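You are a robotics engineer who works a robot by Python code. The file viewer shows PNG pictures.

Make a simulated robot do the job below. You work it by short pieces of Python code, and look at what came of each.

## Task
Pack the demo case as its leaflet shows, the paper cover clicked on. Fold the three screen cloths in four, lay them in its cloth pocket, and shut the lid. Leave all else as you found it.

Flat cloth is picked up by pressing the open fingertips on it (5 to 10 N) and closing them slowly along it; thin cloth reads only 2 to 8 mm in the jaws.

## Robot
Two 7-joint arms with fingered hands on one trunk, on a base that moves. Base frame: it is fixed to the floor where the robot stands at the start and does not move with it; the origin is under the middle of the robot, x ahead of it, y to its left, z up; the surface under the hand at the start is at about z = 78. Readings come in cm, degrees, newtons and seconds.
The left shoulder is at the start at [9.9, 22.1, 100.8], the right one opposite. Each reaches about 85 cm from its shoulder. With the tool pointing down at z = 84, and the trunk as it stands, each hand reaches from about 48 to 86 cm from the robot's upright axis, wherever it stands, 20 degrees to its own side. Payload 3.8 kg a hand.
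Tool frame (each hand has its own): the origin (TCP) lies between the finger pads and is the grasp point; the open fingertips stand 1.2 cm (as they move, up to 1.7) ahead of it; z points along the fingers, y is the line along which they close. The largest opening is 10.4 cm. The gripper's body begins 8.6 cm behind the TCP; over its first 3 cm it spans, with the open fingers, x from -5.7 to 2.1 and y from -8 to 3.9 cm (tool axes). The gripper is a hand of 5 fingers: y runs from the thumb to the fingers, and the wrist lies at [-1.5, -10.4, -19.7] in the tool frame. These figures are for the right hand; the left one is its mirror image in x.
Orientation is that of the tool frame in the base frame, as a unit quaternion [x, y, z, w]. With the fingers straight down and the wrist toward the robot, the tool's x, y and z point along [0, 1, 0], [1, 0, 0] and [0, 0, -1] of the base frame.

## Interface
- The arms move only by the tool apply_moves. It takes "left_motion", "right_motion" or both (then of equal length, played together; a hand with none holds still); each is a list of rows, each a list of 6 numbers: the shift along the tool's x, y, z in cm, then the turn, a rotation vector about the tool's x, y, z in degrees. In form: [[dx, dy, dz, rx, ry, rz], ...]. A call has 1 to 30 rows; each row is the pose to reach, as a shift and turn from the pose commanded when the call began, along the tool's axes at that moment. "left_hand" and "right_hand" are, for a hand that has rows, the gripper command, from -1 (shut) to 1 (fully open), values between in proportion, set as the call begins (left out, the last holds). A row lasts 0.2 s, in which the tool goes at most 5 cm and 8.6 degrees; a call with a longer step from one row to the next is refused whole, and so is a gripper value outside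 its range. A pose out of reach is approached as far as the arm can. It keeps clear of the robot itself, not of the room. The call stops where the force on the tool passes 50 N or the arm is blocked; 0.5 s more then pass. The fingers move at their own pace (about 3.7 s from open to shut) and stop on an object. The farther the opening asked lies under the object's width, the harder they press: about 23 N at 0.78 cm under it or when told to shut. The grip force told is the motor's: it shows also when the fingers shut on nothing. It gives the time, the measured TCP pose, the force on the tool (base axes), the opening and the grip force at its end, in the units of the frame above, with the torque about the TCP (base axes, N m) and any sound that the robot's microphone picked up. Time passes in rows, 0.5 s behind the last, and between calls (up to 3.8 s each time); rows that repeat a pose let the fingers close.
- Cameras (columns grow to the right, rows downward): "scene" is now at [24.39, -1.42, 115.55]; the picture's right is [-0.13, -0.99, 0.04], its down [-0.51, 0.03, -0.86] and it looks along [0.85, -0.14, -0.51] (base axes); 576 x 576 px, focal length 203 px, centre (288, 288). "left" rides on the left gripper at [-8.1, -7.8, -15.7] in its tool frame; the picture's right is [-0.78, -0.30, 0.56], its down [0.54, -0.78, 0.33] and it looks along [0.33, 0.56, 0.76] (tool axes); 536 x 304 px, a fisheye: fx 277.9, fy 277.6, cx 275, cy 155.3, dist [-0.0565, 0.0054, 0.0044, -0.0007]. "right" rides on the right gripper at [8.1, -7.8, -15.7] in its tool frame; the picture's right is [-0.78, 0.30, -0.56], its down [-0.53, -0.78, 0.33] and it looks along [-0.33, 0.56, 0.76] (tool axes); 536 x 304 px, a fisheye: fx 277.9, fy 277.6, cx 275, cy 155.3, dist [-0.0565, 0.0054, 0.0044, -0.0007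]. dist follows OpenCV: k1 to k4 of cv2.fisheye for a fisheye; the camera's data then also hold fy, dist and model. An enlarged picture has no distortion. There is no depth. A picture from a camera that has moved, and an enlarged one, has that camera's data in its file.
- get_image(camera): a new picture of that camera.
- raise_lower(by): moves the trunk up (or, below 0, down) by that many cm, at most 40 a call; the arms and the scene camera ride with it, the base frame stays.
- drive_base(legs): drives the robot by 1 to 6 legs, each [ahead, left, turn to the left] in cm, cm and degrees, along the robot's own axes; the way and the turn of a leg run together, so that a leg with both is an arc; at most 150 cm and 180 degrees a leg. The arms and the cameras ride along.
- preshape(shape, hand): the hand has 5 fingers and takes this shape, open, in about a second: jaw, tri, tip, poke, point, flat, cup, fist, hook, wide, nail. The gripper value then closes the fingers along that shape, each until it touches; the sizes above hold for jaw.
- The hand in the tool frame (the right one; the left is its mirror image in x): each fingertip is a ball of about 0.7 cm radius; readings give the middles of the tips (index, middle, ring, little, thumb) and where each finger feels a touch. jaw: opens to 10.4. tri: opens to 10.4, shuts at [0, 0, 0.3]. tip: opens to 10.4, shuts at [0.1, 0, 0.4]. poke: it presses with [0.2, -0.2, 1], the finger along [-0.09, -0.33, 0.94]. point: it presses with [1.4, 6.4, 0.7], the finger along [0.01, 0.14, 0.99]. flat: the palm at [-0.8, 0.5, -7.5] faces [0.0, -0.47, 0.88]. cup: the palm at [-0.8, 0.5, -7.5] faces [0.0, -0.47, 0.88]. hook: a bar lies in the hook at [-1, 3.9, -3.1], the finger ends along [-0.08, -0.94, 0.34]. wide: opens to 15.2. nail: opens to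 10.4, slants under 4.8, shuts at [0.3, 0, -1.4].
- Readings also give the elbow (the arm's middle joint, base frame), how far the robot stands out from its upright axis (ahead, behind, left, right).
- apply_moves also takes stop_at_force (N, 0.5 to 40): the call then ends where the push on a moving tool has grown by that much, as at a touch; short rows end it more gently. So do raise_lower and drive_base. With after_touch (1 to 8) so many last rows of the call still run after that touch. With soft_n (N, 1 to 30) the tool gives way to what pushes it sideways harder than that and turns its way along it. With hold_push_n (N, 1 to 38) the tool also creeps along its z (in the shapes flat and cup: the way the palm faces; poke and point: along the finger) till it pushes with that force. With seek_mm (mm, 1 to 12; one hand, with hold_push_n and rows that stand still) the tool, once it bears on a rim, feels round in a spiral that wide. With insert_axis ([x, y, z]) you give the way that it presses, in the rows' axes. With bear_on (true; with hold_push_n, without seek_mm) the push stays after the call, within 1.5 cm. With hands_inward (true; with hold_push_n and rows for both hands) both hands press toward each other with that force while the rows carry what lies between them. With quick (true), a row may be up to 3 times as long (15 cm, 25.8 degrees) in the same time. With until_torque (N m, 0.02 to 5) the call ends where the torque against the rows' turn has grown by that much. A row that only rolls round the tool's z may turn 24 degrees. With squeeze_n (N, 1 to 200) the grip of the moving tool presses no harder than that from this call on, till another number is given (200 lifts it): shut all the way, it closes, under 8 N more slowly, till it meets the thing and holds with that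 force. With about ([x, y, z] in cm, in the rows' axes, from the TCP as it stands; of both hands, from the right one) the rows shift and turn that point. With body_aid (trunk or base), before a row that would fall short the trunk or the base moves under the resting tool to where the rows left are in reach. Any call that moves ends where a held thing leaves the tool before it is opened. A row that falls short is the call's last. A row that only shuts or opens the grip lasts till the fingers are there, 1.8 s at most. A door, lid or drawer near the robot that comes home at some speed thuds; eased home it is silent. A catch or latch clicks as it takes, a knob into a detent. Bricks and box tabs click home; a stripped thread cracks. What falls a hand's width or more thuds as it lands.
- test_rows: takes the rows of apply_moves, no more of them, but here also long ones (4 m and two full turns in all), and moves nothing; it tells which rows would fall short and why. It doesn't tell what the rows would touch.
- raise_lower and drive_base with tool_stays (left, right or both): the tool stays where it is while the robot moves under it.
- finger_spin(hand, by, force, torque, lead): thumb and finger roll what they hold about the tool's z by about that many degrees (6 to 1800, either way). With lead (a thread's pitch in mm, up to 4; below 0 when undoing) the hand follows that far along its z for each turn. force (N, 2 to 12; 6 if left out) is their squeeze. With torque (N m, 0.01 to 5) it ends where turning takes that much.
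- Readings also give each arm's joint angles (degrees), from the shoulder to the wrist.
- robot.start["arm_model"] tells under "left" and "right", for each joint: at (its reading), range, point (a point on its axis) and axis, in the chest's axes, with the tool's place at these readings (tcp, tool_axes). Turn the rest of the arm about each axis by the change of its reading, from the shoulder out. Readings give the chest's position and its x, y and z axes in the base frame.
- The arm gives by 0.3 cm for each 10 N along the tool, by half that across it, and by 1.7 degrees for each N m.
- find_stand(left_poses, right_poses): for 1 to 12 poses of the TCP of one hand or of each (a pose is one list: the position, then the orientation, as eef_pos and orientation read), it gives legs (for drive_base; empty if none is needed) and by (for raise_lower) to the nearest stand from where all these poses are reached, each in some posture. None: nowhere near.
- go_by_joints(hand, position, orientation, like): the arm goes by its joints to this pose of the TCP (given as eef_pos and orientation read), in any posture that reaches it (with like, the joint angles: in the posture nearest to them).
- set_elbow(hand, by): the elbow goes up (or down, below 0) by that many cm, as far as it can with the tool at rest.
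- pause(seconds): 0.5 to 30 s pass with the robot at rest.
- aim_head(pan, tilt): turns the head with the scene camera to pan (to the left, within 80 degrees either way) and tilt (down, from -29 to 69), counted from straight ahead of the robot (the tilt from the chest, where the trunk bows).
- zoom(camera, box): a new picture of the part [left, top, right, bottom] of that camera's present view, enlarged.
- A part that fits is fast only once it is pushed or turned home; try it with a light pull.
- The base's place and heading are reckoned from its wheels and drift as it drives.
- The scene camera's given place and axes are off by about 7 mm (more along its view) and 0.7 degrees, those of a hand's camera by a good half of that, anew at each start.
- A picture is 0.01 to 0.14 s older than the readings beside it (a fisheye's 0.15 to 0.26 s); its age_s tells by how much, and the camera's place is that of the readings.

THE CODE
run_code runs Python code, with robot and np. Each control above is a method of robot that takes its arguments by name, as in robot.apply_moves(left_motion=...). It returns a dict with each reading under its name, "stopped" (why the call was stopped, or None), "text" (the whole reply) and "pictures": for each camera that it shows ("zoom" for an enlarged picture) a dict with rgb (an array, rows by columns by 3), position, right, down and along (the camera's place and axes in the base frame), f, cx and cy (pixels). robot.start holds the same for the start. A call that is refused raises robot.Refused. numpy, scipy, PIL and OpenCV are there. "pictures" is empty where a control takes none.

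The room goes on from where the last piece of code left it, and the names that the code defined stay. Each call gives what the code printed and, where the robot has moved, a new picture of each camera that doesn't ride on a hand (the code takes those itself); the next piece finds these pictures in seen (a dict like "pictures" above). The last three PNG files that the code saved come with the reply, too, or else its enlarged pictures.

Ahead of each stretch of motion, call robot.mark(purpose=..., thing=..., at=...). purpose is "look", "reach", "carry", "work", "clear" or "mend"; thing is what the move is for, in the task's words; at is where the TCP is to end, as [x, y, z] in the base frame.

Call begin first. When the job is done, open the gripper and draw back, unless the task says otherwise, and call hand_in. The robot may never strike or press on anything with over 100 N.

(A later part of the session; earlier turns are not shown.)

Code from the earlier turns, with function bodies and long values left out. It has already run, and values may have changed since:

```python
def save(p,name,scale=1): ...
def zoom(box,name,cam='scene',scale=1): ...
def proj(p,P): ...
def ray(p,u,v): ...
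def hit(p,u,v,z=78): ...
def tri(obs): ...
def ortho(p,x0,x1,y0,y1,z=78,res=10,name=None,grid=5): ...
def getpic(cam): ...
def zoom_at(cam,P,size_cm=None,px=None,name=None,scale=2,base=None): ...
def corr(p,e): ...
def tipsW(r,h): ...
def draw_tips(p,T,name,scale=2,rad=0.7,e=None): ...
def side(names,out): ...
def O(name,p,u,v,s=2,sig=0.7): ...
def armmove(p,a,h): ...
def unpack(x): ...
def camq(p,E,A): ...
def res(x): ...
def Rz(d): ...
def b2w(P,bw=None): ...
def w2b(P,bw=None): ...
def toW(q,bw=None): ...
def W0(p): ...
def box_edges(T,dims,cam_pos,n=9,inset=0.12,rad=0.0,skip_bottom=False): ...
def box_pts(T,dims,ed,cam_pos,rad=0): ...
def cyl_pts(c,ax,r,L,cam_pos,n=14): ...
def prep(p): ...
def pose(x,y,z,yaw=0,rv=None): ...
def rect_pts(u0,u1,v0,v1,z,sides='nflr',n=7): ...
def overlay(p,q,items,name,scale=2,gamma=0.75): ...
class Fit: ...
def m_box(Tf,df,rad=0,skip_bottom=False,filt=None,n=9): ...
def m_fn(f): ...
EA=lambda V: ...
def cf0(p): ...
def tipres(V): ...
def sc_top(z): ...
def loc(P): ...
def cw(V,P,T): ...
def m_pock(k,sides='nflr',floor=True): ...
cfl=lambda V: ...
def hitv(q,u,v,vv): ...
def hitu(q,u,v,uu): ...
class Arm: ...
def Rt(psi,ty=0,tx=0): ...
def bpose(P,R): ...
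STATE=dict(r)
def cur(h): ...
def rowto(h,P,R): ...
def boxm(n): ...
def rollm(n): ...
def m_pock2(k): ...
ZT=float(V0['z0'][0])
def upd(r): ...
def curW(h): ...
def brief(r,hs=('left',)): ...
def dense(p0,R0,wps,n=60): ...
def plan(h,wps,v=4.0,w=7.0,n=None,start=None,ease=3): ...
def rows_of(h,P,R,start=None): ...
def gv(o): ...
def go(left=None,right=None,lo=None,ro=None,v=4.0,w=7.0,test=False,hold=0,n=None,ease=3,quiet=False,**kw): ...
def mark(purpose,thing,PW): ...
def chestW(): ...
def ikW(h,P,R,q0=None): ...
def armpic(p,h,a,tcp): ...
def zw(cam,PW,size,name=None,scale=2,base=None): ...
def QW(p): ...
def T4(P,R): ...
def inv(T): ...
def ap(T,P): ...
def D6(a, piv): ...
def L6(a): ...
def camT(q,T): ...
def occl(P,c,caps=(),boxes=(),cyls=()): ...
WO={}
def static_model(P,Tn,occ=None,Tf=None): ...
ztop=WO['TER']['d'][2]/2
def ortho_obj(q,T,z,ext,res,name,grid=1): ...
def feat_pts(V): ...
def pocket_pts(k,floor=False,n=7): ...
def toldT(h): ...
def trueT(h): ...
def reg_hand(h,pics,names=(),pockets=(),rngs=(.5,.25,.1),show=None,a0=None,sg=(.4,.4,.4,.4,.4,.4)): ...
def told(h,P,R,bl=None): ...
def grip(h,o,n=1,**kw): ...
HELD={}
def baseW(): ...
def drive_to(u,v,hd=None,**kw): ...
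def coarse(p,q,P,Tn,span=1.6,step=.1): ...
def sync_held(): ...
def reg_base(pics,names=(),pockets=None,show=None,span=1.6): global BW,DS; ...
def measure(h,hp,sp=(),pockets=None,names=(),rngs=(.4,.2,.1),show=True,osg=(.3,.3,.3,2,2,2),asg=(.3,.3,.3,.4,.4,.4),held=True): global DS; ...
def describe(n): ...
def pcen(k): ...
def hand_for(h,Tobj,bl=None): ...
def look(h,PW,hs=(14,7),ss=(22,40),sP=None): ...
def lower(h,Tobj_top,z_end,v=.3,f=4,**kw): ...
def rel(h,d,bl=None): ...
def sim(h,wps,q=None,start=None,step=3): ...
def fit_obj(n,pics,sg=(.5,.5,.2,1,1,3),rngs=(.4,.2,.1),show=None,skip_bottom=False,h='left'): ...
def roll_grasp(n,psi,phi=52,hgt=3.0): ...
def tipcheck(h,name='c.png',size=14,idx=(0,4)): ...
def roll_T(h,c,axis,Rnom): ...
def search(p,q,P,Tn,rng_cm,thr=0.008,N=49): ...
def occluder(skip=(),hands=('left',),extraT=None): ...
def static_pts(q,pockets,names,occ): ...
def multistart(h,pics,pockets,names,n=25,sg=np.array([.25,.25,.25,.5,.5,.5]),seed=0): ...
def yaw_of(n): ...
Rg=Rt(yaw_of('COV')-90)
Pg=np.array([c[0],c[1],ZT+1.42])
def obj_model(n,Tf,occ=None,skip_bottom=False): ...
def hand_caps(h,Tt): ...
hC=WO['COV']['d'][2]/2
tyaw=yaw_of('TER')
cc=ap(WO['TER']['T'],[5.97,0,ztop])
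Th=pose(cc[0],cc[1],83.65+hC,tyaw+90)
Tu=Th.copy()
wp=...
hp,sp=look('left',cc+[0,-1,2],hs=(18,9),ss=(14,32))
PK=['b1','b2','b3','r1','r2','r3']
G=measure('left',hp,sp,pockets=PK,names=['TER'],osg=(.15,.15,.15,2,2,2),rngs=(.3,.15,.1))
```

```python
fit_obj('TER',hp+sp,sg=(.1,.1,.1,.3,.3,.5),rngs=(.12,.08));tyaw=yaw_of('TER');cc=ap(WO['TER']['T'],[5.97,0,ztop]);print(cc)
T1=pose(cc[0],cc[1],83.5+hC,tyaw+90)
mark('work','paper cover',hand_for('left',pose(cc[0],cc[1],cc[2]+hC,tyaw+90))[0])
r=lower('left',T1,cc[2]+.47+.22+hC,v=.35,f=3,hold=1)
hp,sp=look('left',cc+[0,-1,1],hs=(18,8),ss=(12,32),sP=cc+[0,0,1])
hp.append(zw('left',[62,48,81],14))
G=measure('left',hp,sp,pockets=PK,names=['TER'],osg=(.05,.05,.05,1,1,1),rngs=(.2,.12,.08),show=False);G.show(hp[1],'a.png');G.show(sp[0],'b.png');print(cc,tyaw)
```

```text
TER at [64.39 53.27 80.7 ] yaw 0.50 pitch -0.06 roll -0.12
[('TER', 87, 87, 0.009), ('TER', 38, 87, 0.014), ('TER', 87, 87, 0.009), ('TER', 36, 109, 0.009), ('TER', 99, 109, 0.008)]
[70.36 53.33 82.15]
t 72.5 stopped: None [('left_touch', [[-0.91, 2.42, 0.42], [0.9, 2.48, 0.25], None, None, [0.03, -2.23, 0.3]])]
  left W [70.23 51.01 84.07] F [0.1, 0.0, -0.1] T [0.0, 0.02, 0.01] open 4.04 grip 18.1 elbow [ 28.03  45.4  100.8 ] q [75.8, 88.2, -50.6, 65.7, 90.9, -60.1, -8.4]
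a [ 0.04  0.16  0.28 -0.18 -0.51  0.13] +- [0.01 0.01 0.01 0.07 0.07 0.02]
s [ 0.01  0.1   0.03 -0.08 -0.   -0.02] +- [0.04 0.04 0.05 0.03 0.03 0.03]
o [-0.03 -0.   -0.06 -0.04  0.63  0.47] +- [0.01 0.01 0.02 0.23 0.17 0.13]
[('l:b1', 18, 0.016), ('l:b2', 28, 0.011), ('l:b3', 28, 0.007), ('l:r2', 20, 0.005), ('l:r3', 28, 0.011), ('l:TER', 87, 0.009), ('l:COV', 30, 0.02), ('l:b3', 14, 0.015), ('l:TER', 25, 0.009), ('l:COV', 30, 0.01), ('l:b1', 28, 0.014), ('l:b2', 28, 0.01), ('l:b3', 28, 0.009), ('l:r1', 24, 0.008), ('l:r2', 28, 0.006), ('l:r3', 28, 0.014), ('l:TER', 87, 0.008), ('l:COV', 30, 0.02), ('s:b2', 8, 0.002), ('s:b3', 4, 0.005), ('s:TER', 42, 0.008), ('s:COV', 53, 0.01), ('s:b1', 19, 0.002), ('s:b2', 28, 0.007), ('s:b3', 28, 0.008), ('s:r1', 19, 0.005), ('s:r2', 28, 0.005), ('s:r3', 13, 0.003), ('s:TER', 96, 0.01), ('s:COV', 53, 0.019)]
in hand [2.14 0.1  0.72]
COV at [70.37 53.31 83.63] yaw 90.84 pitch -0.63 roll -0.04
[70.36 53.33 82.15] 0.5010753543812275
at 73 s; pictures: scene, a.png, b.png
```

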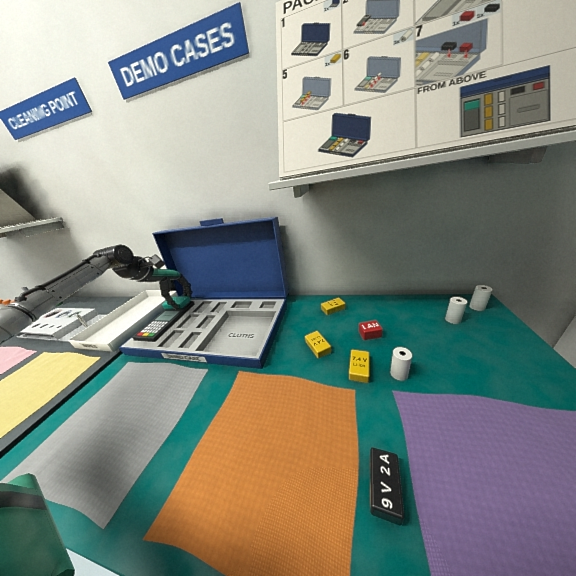

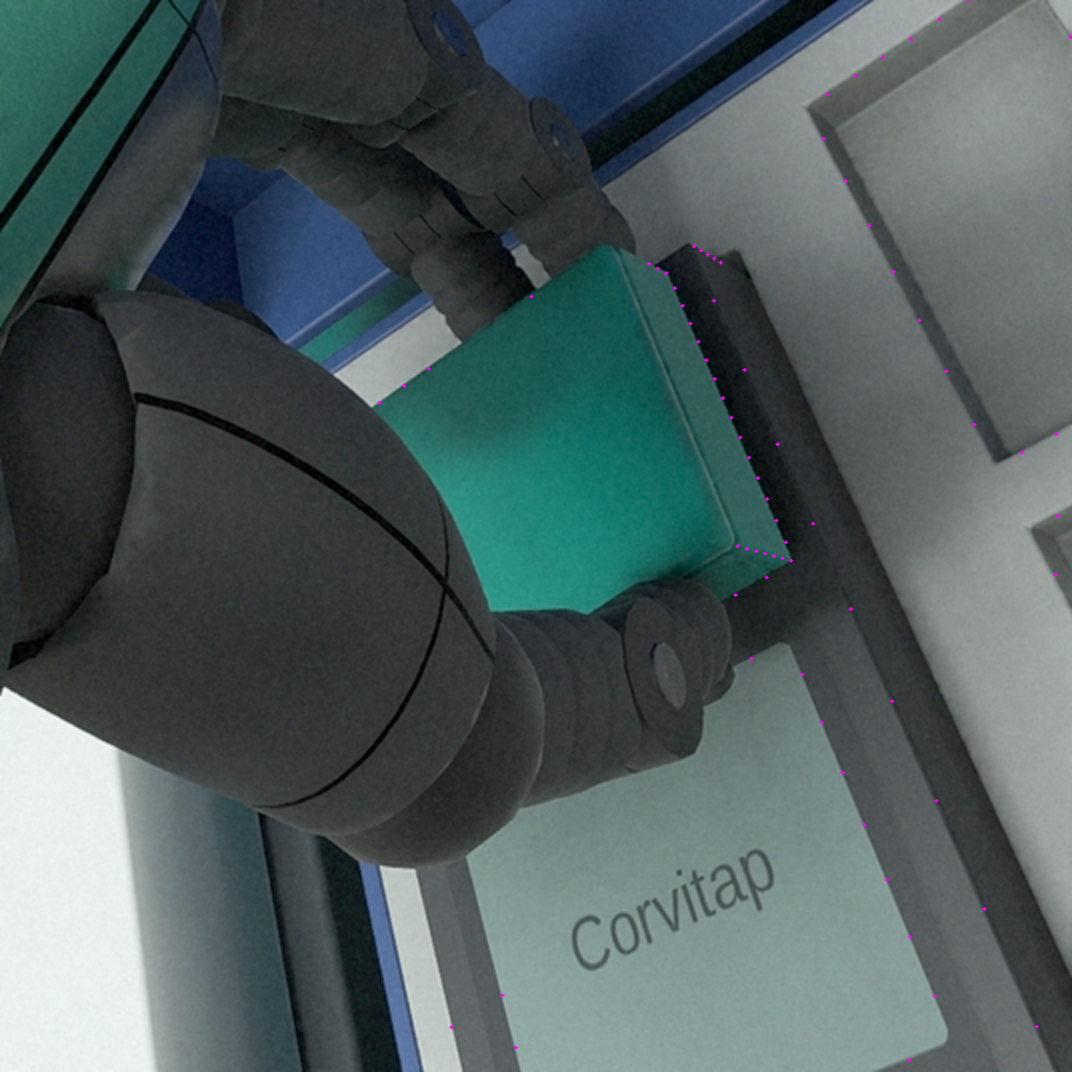

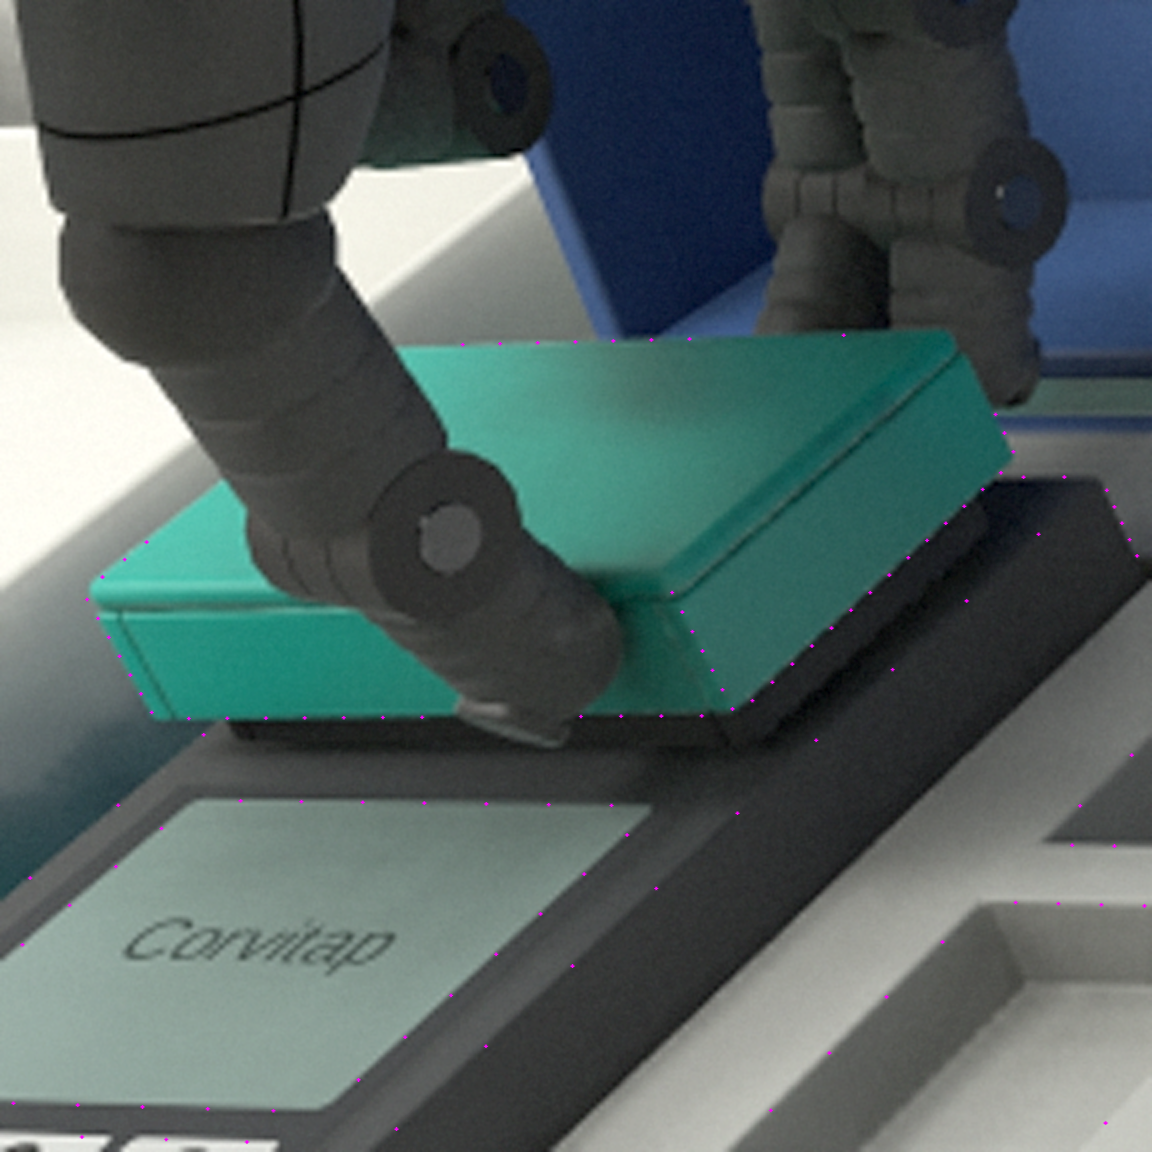

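```python
r=go(left=[rel('left',[0,0,-1.1])],v=.13,ease=0,stop_at_force=12,hold=2)
print(r['text'])
sync_held();describe('COV')
hp,sp=look('left',cc+[0,-1,1],hs=(8,),ss=(12,),sP=cc+[0,0,1]);save(hp[0],'a.png',2);save(sp[0],'b.png',2)
```

```text
t 74.9 stopped: None [('left_mean force', [0.36, 0.38, 7.09]), ('left_touch', [[-0.88, 2.36, 0.41], [0.92, 2.3, 0.33], None, None, [-0.02, -2.23, 0.34]]), ('right_mean force', [0.04, 0.07, -0.12])]
  left W [70.19 50.91 83.45] F [0.3, 0.2, 7.2] T [0.06, 0.03, 0.01] open 4.06 grip 18.1 elbow [ 27.93  45.45 100.8 ] q [74.7, 88.6, -51.2, 66.2, 91.7, -58.4, -8.3]
t: 74.9
left_eef_pos: [53.65, 68.15, 83.45]
left_orientation: [0.603, 0.798, -0.002, -0.006]
left_force: [0.3, 0.2, 7.2]
left_mean force: [0.36, 0.38, 7.09]
left_ft_torque: [0.06, 0.03, 0.01]
left_opening: 4.06
left_finger_force: 18.1
left_shape: tri
left_fingertips: [[-0.92, 2.91, 0.32], [0.95, 2.86, 0.27], [2.46, -0.39, -6.69], [3.64, -0.64, -7.05], [0.02, -2.66, 0.19]]
left_touch: [[-0.88, 2.36, 0.41], [0.92, 2.3, 0.33], -, -, [-0.02, -2.23, 0.34]]
left_joint angles: [74.7, 88.6, -51.2, 66.2, 91.7, -58.4, -8.3]
left_elbow: [14.5, 51.31, 100.8]
right_eef_pos: [37.14, -42.95, 97.95]
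right_orientation: [0.674, 0.738, 0.001, -0.001]
right_force: [0.0, 0.1, -0.1]
right_mean force: [0.04, 0.07, -0.12]
right_ft_torque: [0.0, -0.01, 0.0]
right_opening: 10.36
right_finger_force: 0.0
right_shape: jaw
right_fingertips: [[0.57, 5.83, 0.26], [-1.13, 5.9, 0.38], [-2.81, 5.84, -0.06], [-4.25, 5.66, -1.93], [-0.07, -5.97, 0.18]]
right_joint angles: [130.7, 116.5, -72.1, 127.7, 101.2, -89.3, 8.2]
right_elbow: [1.0, -49.49, 97.81]
left joints allow a turn about the tool's z of: [40.0, -120.0]
trunk travel left (down, up): [-10.7, 35.0]
robot x, y, heading: [1.27, -0.28, 0.2]
stands out: [59.0, 32.0, 75.0, 56.0]
chest position: [7.19, -0.03, 102.17]
chest axes: [[0.9499, 0.002, -0.3126], [-0.0019, 1.0, 0.0008], [0.3126, -0.0002, 0.9499]]
head pan, tilt: [30.0, 14.0]
COV at [70.33 53.22 83.02] yaw 90.83 pitch -0.52 roll -0.38
at 75 s; pictures: scene, a.png, b.png
```

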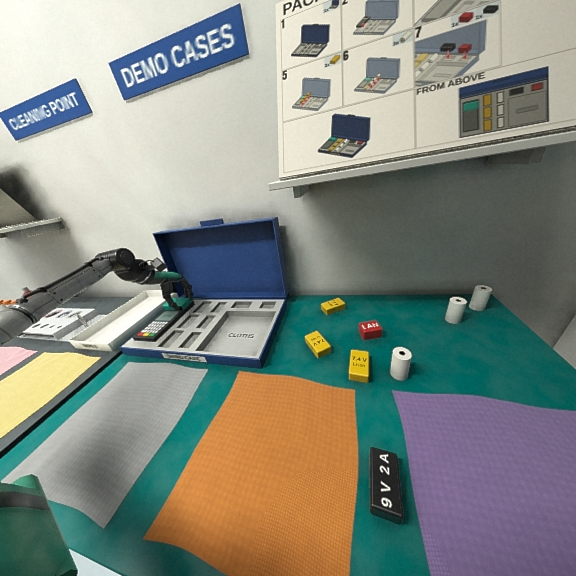

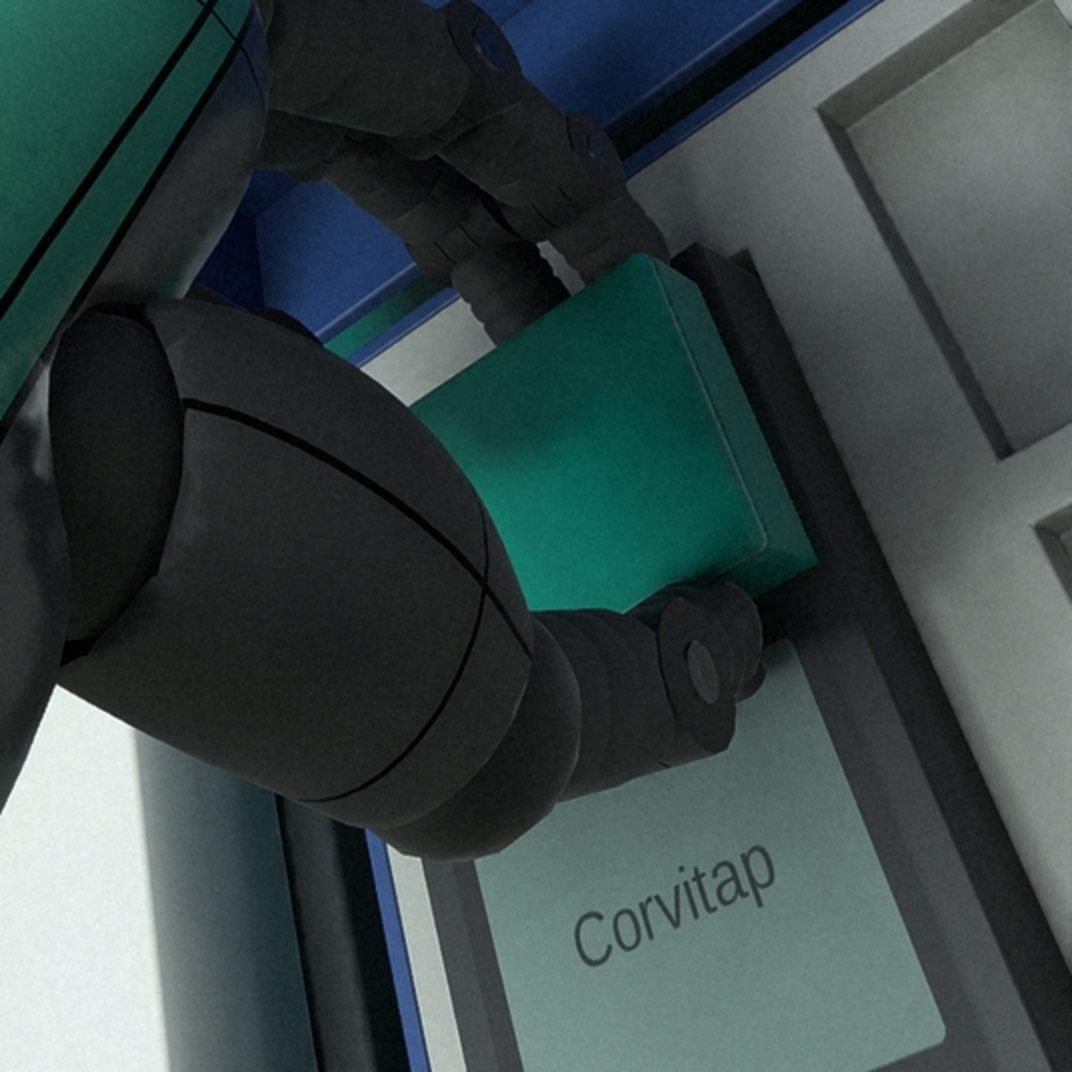

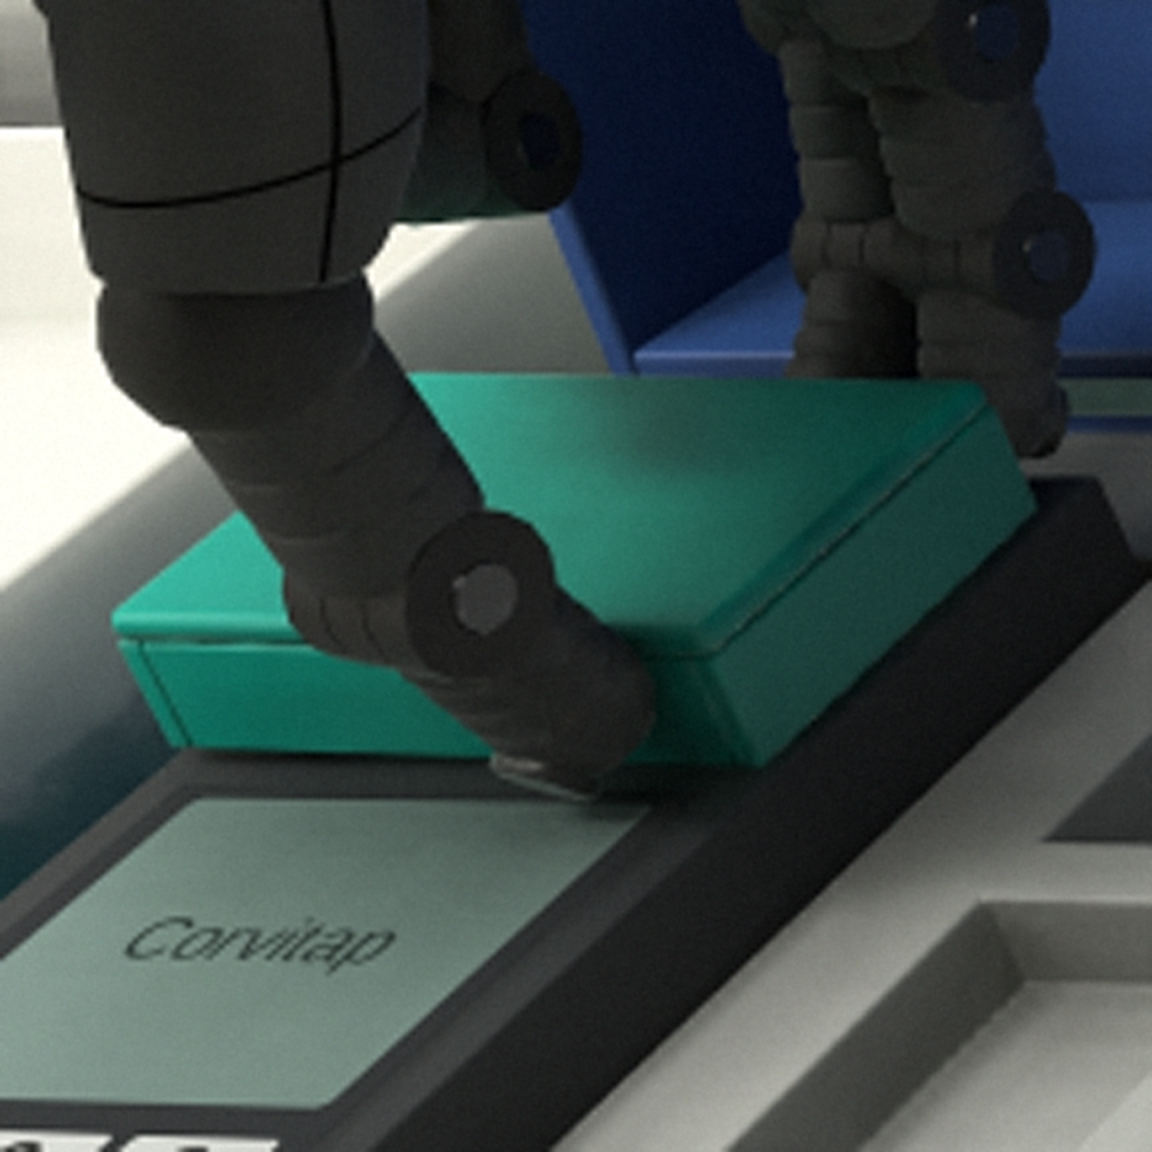

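```python
hp,sp=look('left',cc+[0,-1,1],hs=(18,8),ss=(12,32),sP=cc+[0,0,1]);hp.append(zw('left',[62,48,81],14))
G=measure('left',hp,sp,pockets=PK,names=['TER'],osg=(.1,.1,.15,3,3,2),rngs=(.25,.12,.08),show=False);G.show(sp[0],'b.png');print(cc,cc[2]+hC)
```

```text
a [ 0.06  0.17  0.25 -0.13 -0.54  0.15] +- [0.01 0.01 0.01 0.07 0.08 0.02]
s [-0.01  0.08  0.05 -0.09  0.   -0.03] +- [0.04 0.04 0.05 0.03 0.04 0.03]
o [ 0.04 -0.02  0.15 -0.06 -2.12  0.01] +- [0.03 0.03 0.03 0.35 0.41 0.15]
[('l:b1', 18, 0.018), ('l:b2', 28, 0.011), ('l:b3', 28, 0.007), ('l:r2', 19, 0.008), ('l:r3', 28, 0.013), ('l:TER', 82, 0.008), ('l:COV', 13, 0.024), ('l:b3', 14, 0.015), ('l:TER', 20, 0.013), ('l:COV', 13, 0.007), ('l:b1', 28, 0.013), ('l:b2', 28, 0.01), ('l:b3', 28, 0.007), ('l:r1', 22, 0.009), ('l:r2', 28, 0.006), ('l:r3', 28, 0.015), ('l:TER', 82, 0.009), ('l:COV', 13, 0.02), ('s:b2', 8, 0.004), ('s:b3', 4, 0.011), ('s:TER', 39, 0.005), ('s:COV', 33, 0.011), ('s:b1', 19, 0.003), ('s:b2', 28, 0.007), ('s:b3', 27, 0.009), ('s:r1', 19, 0.004), ('s:r2', 28, 0.006), ('s:r3', 13, 0.006), ('s:TER', 93, 0.008), ('s:COV', 33, 0.009)]
in hand [2.18 0.11 0.58]
COV at [70.36 53.27 83.14] yaw 90.87 pitch 1.65 roll -0.48
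[70.36 53.33 82.15] 82.961713686275
at 75 s; pictures: b.png
```

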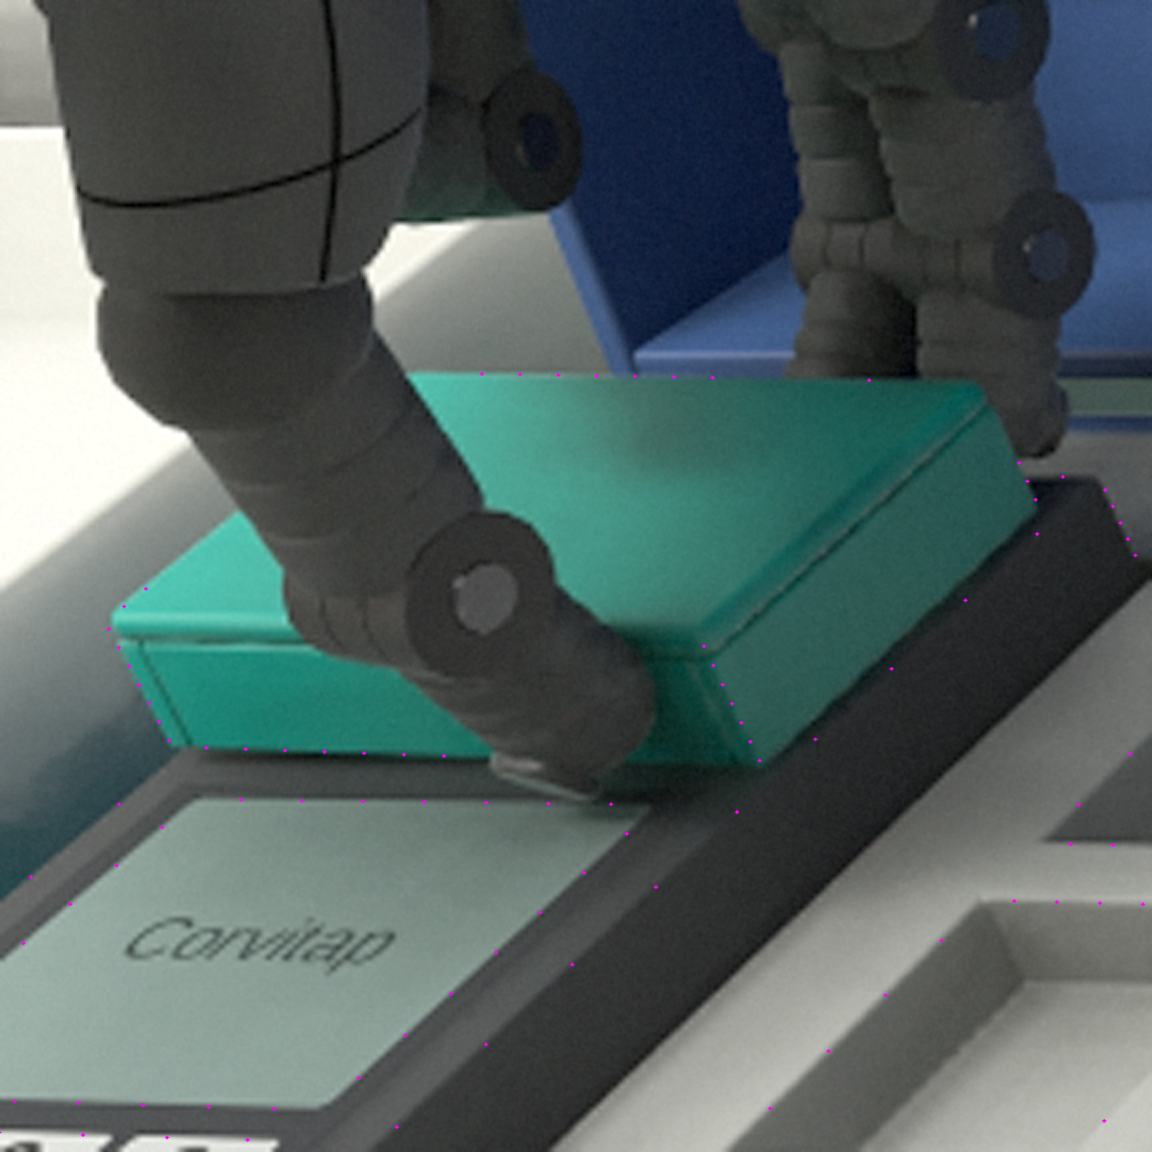

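```python
rows=[[0,0,.12*k,0,-3.0*min(1,k/3),0] for k in range(1,7)];rows+=[rows[-1]]*2
r=upd(robot.apply_moves(left_motion=rows,left_hand=gv(3.0),squeeze_n=200,stop_at_force=14));brief(r);print(r['text'][:300]);print([l for l in r['text'].split('\n') if ':' not in l or 'click' in l])
hp,sp=look('left',cc+[0,-1,1],hs=(18,8),ss=(12,32),sP=cc+[0,0,1]);hp.append(zw('left',[62,48,81],14))
G=measure('left',hp,sp,pockets=PK,names=['TER'],osg=(.1,.1,.15,3,3,2),rngs=(.25,.12,.08),show=False);G.show(sp[0],'b.png');print(cc,cc[2]+hC)
```

```text
t 76.7 stopped: None [('left_mean force', [0.61, 0.36, 15.94]), ('left_touch', [[-0.73, 2.39, 0.39], [0.92, 2.43, 0.35], None, None, [-0.01, -2.2, 0.2]]), ('right_mean force', [-0.01, 0.09, -0.13]), ('heard', 'snap')]
  left W [70.21 50.93 83.29] F [0.6, 0.3, 16.0] T [0.06, 0.0, 0.05] open 4.02 grip 22.9 elbow [ 28.2   45.35 100.6 ] q [74.4, 87.8, -50.8, 63.2, 95.7, -58.6, -10.5]
t: 76.7
left_eef_pos: [53.66, 68.17, 83.29]
left_orientation: [0.602, 0.798, -0.017, 0.019]
left_force: [0.6, 0.3, 16.0]
left_mean force: [0.61, 0.36, 15.94]
left_ft_torque: [0.06, 0.0, 0.05]
left_opening: 4.02
left_finger_force: 22.9
left_shape: tri
left_fingertips: [[-0.85, 2.78, 0.42], [0.97, 2.7
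[]
a [ 0.06  0.18  0.25 -0.13 -0.55  0.17] +- [0.01 0.01 0.01 0.07 0.08 0.02]
s [-0.    0.11  0.07 -0.1   0.01 -0.03] +- [0.04 0.04 0.05 0.03 0.04 0.03]
o [ 0.03 -0.01  0.15 -1.27 -1.65 -0.19] +- [0.03 0.03 0.04 0.73 0.47 0.15]
[('l:b1', 18, 0.015), ('l:b2', 28, 0.014), ('l:b3', 28, 0.01), ('l:r2', 20, 0.008), ('l:r3', 28, 0.012), ('l:TER', 84, 0.009), ('l:COV', 13, 0.021), ('l:b3', 15, 0.02), ('l:TER', 22, 0.012), ('l:COV', 13, 0.01), ('l:b1', 28, 0.014), ('l:b2', 28, 0.018), ('l:b3', 28, 0.011), ('l:r1', 24, 0.008), ('l:r2', 28, 0.007), ('l:r3', 28, 0.017), ('l:TER', 83, 0.01), ('l:COV', 13, 0.014), ('s:b2', 8, 0.006), ('s:b3', 4, 0.007), ('s:TER', 42, 0.012), ('s:COV', 24, 0.013), ('s:b1', 19, 0.003), ('s:b2', 28, 0.008), ('s:b3', 27, 0.011), ('s:r1', 19, 0.004), ('s:r2', 28, 0.005), ('s:r3', 13, 0.004), ('s:TER', 94, 0.008), ('s:COV', 24, 0.011)]
in hand [2.21 0.12 0.42]
COV at [70.38 53.3  83.01] yaw 90.83 pitch -0.02 roll -2.06
[70.36 53.33 82.15] 82.961713686275
at 77 s; pictures: scene, b.png
```

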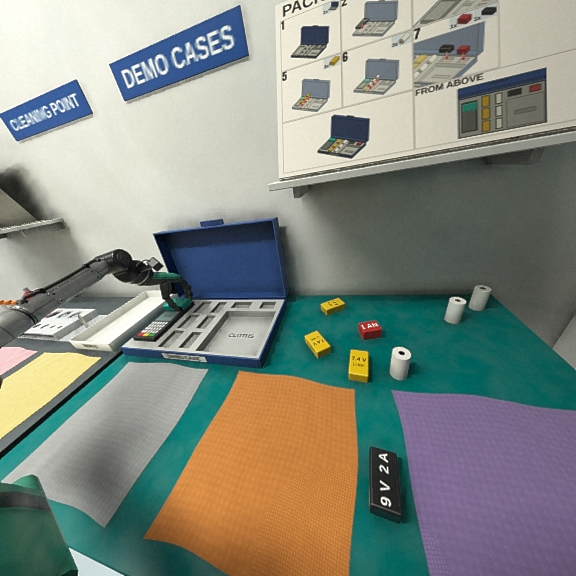

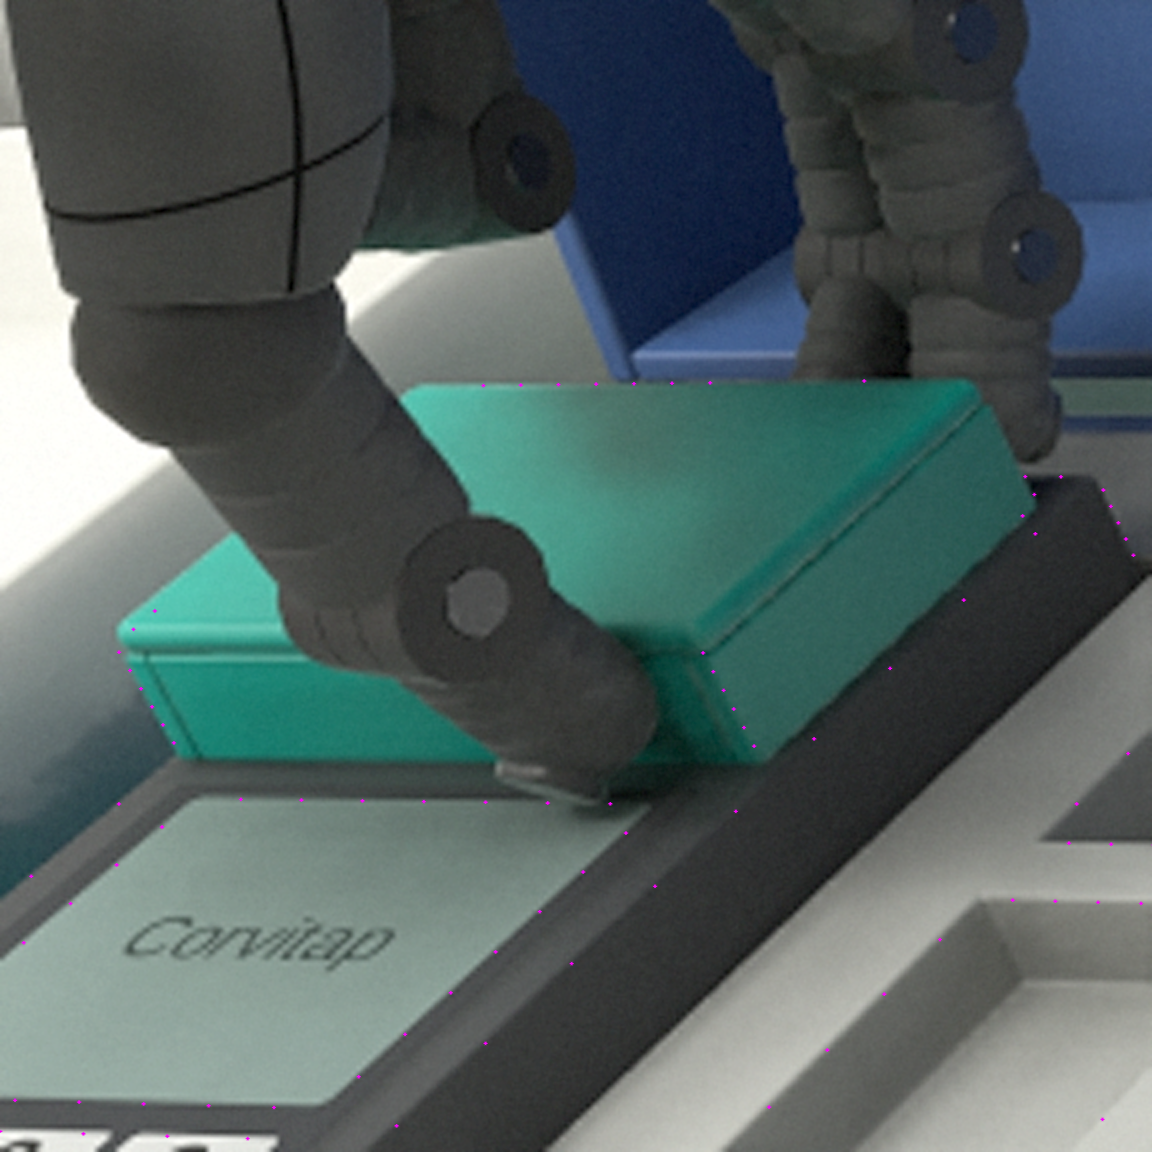

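```python
rows=[[0,0,-.33*k,0,0,0] for k in range(1,5)];rows+=[rows[-1]]*3
r=upd(robot.apply_moves(left_motion=rows));brief(r)
hp,sp=look('left',cc+[0,-1,1],hs=(8,),ss=(12,),sP=cc+[0,0,1]);save(sp[0],'b.png',2)
```

```text
t 78.2 stopped: None [('left_mean force', [-0.09, -1.38, -1.31]), ('left_touch', [[-0.78, 2.43, 0.44], [0.84, 2.33, 0.29], None, None, [0.04, -2.17, 0.21]]), ('right_mean force', [-0.1, 0.11, -0.22])]
  left W [70.22 51.02 83.58] F [0.0, -1.5, -1.3] T [0.05, -0.03, 0.02] open 3.96 grip 23.2 elbow [ 28.27  45.24 100.61] q [75.1, 87.5, -50.1, 62.9, 94.8, -60.2, -10.5]
at 78 s; pictures: scene, b.png
```

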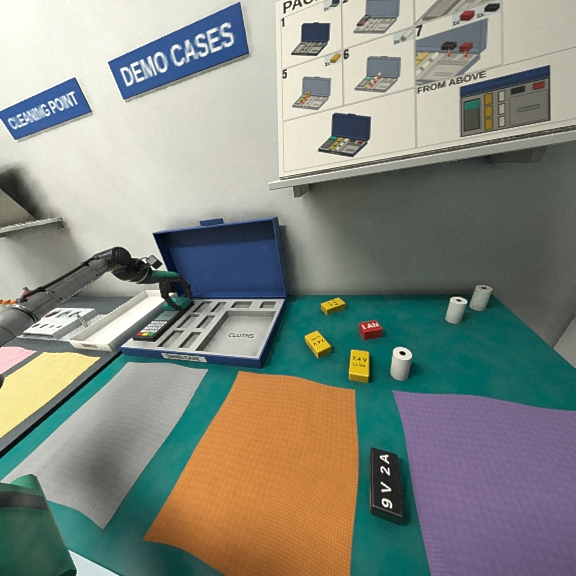

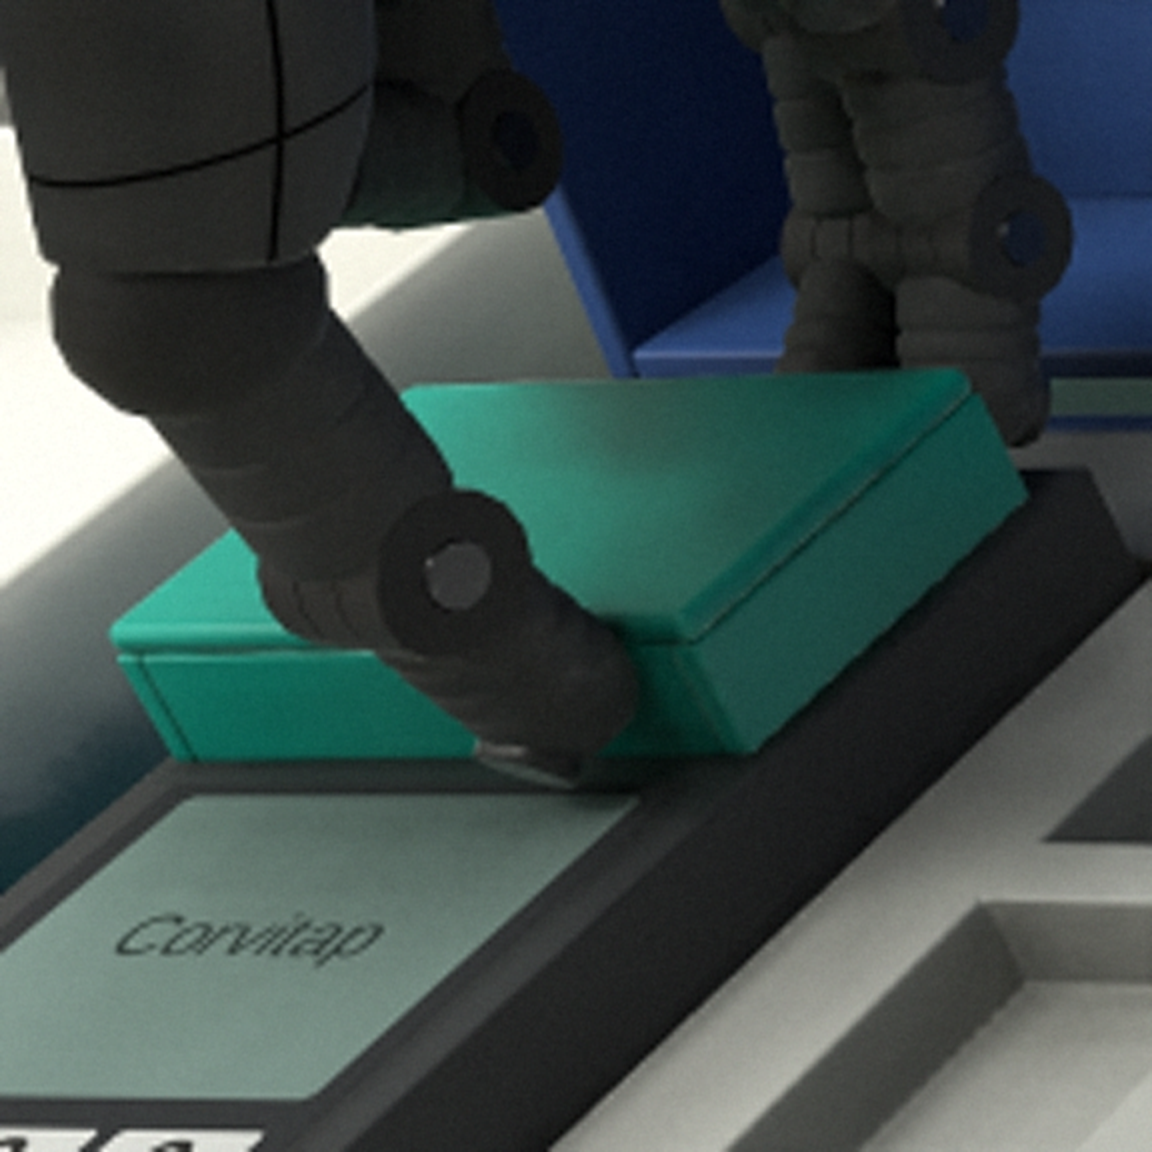

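```python
mark('clear','paper cover',curW('left')[0]+[0,0,4])
r=grip('left',5.8)
del HELD['left'];WO['COV']['T']=pose(cc[0],cc[1],cc[2]+hC,tyaw+90)
def box_grasp(n,psi,hgt,ty=0,off=(0,0)):
    R=Rt(psi,ty);c=WO[n]['T'][:3,3];R0=Rt(psi)
    return np.array([c[0],c[1],ZT+hgt])+off[0]*R0[:,0]+off[1]*R0[:,1]-.35*R[:,2],R
def free_names(): return [n for n in WO if n not in[v[0] for v in HELD.values()] and n!='rD']
def near(P,d,names=None): return [n for n in (names or free_names()) if np.linalg.norm(WO[n]['T'][:2,3]-P[:2])<d]
def check_pick(n,h='left',pockets=(),rad=24):
    c=WO[n]['T'][:3,3];hp,sp=look(h,c,hs=(19,9),ss=(16,));oth=[m for m in near(c,rad) if m!=n and m not in('TER','COV')]
    multistart(h,hp,list(pockets),oth+[n],n=8)
    G=measure(h,hp,sp,pockets=list(pockets),names=oth+[n],rngs=(.2,.1),held=False);return G,hp,sp
Pg,Rg=box_grasp('B3',yaw_of('B3'),1.3)
wp=[rel('left',[0,0,3.8],2),([65,34,88],Rt(-15),10),([68,12,85],Rt(-42),7),told('left',Pg+[0,0,3.0],Rg)]
go(left=wp,test=True)
mark('reach','battery',Pg)
r=go(left=wp,lo=7.8,v=3.6,hold=2)
G,hp,sp=check_pick('B3',pockets=['L','C'])
p=zw('scene',WO['TER']['T'][:3,3]+[2,0,1],24,'c.png')
```

```text
t 79.7 stopped: None [('left_mean force', [0.13, -0.58, -0.58]), ('right_mean force', [-0.08, 0.12, -0.23])]
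  left W [70.22 51.06 83.61] F [0.1, 0.0, 0.0] T [0.0, 0.02, 0.01] open 5.88 grip 0.1 elbow [ 28.37  45.18 100.6 ] q [75.2, 87.4, -50.1, 62.7, 94.7, -60.5, -10.6]
  tips [[-0.76, 3.68, 0.44], [0.76, 3.59, 0.34], [2.52, -0.68, -5.68], [3.7, -0.89, -6.3], [-0.02, -3.73, 0.31]]
16 rows: every row is in reach
left 
t 84.0 stopped: None [('left_mean force', [0.35, 0.07, -0.1]), ('right_mean force', [-0.13, 0.24, -0.15])]
  left W [75.2   2.53 82.39] F [0.1, 0.1, 0.0] T [-0.02, 0.01, -0.01] open 7.76 grip 0.0 elbow [43.38 28.88 95.08] q [90.2, 41.1, -56.2, 68.8, 81.1, -70.0, -19.8]
multistart [(152, [0.25, -0.02, 0.23, -0.21, 0.07, 0.01]), (150, [0.24, -0.05, 0.25, 0.27, 0.02, -0.03])] worst 149
a [ 0.24 -0.04  0.25  0.27  0.09 -0.02] +- [0.01 0.01 0.02 0.17 0.13 0.03]
s [-0.03  0.09  0.05 -0.14  0.06 -0.03] +- [0.06 0.06 0.06 0.07 0.05 0.06]
[('l:B1', 24, 0.01), ('l:B2', 52, 0.029), ('l:LAN', 78, 0.047), ('l:B3', 63, 0.017), ('l:B3', 63, 0.026), ('s:B3', 74, 0.019)]
at 84 s; pictures: scene, a.png, b.png, c.png
```

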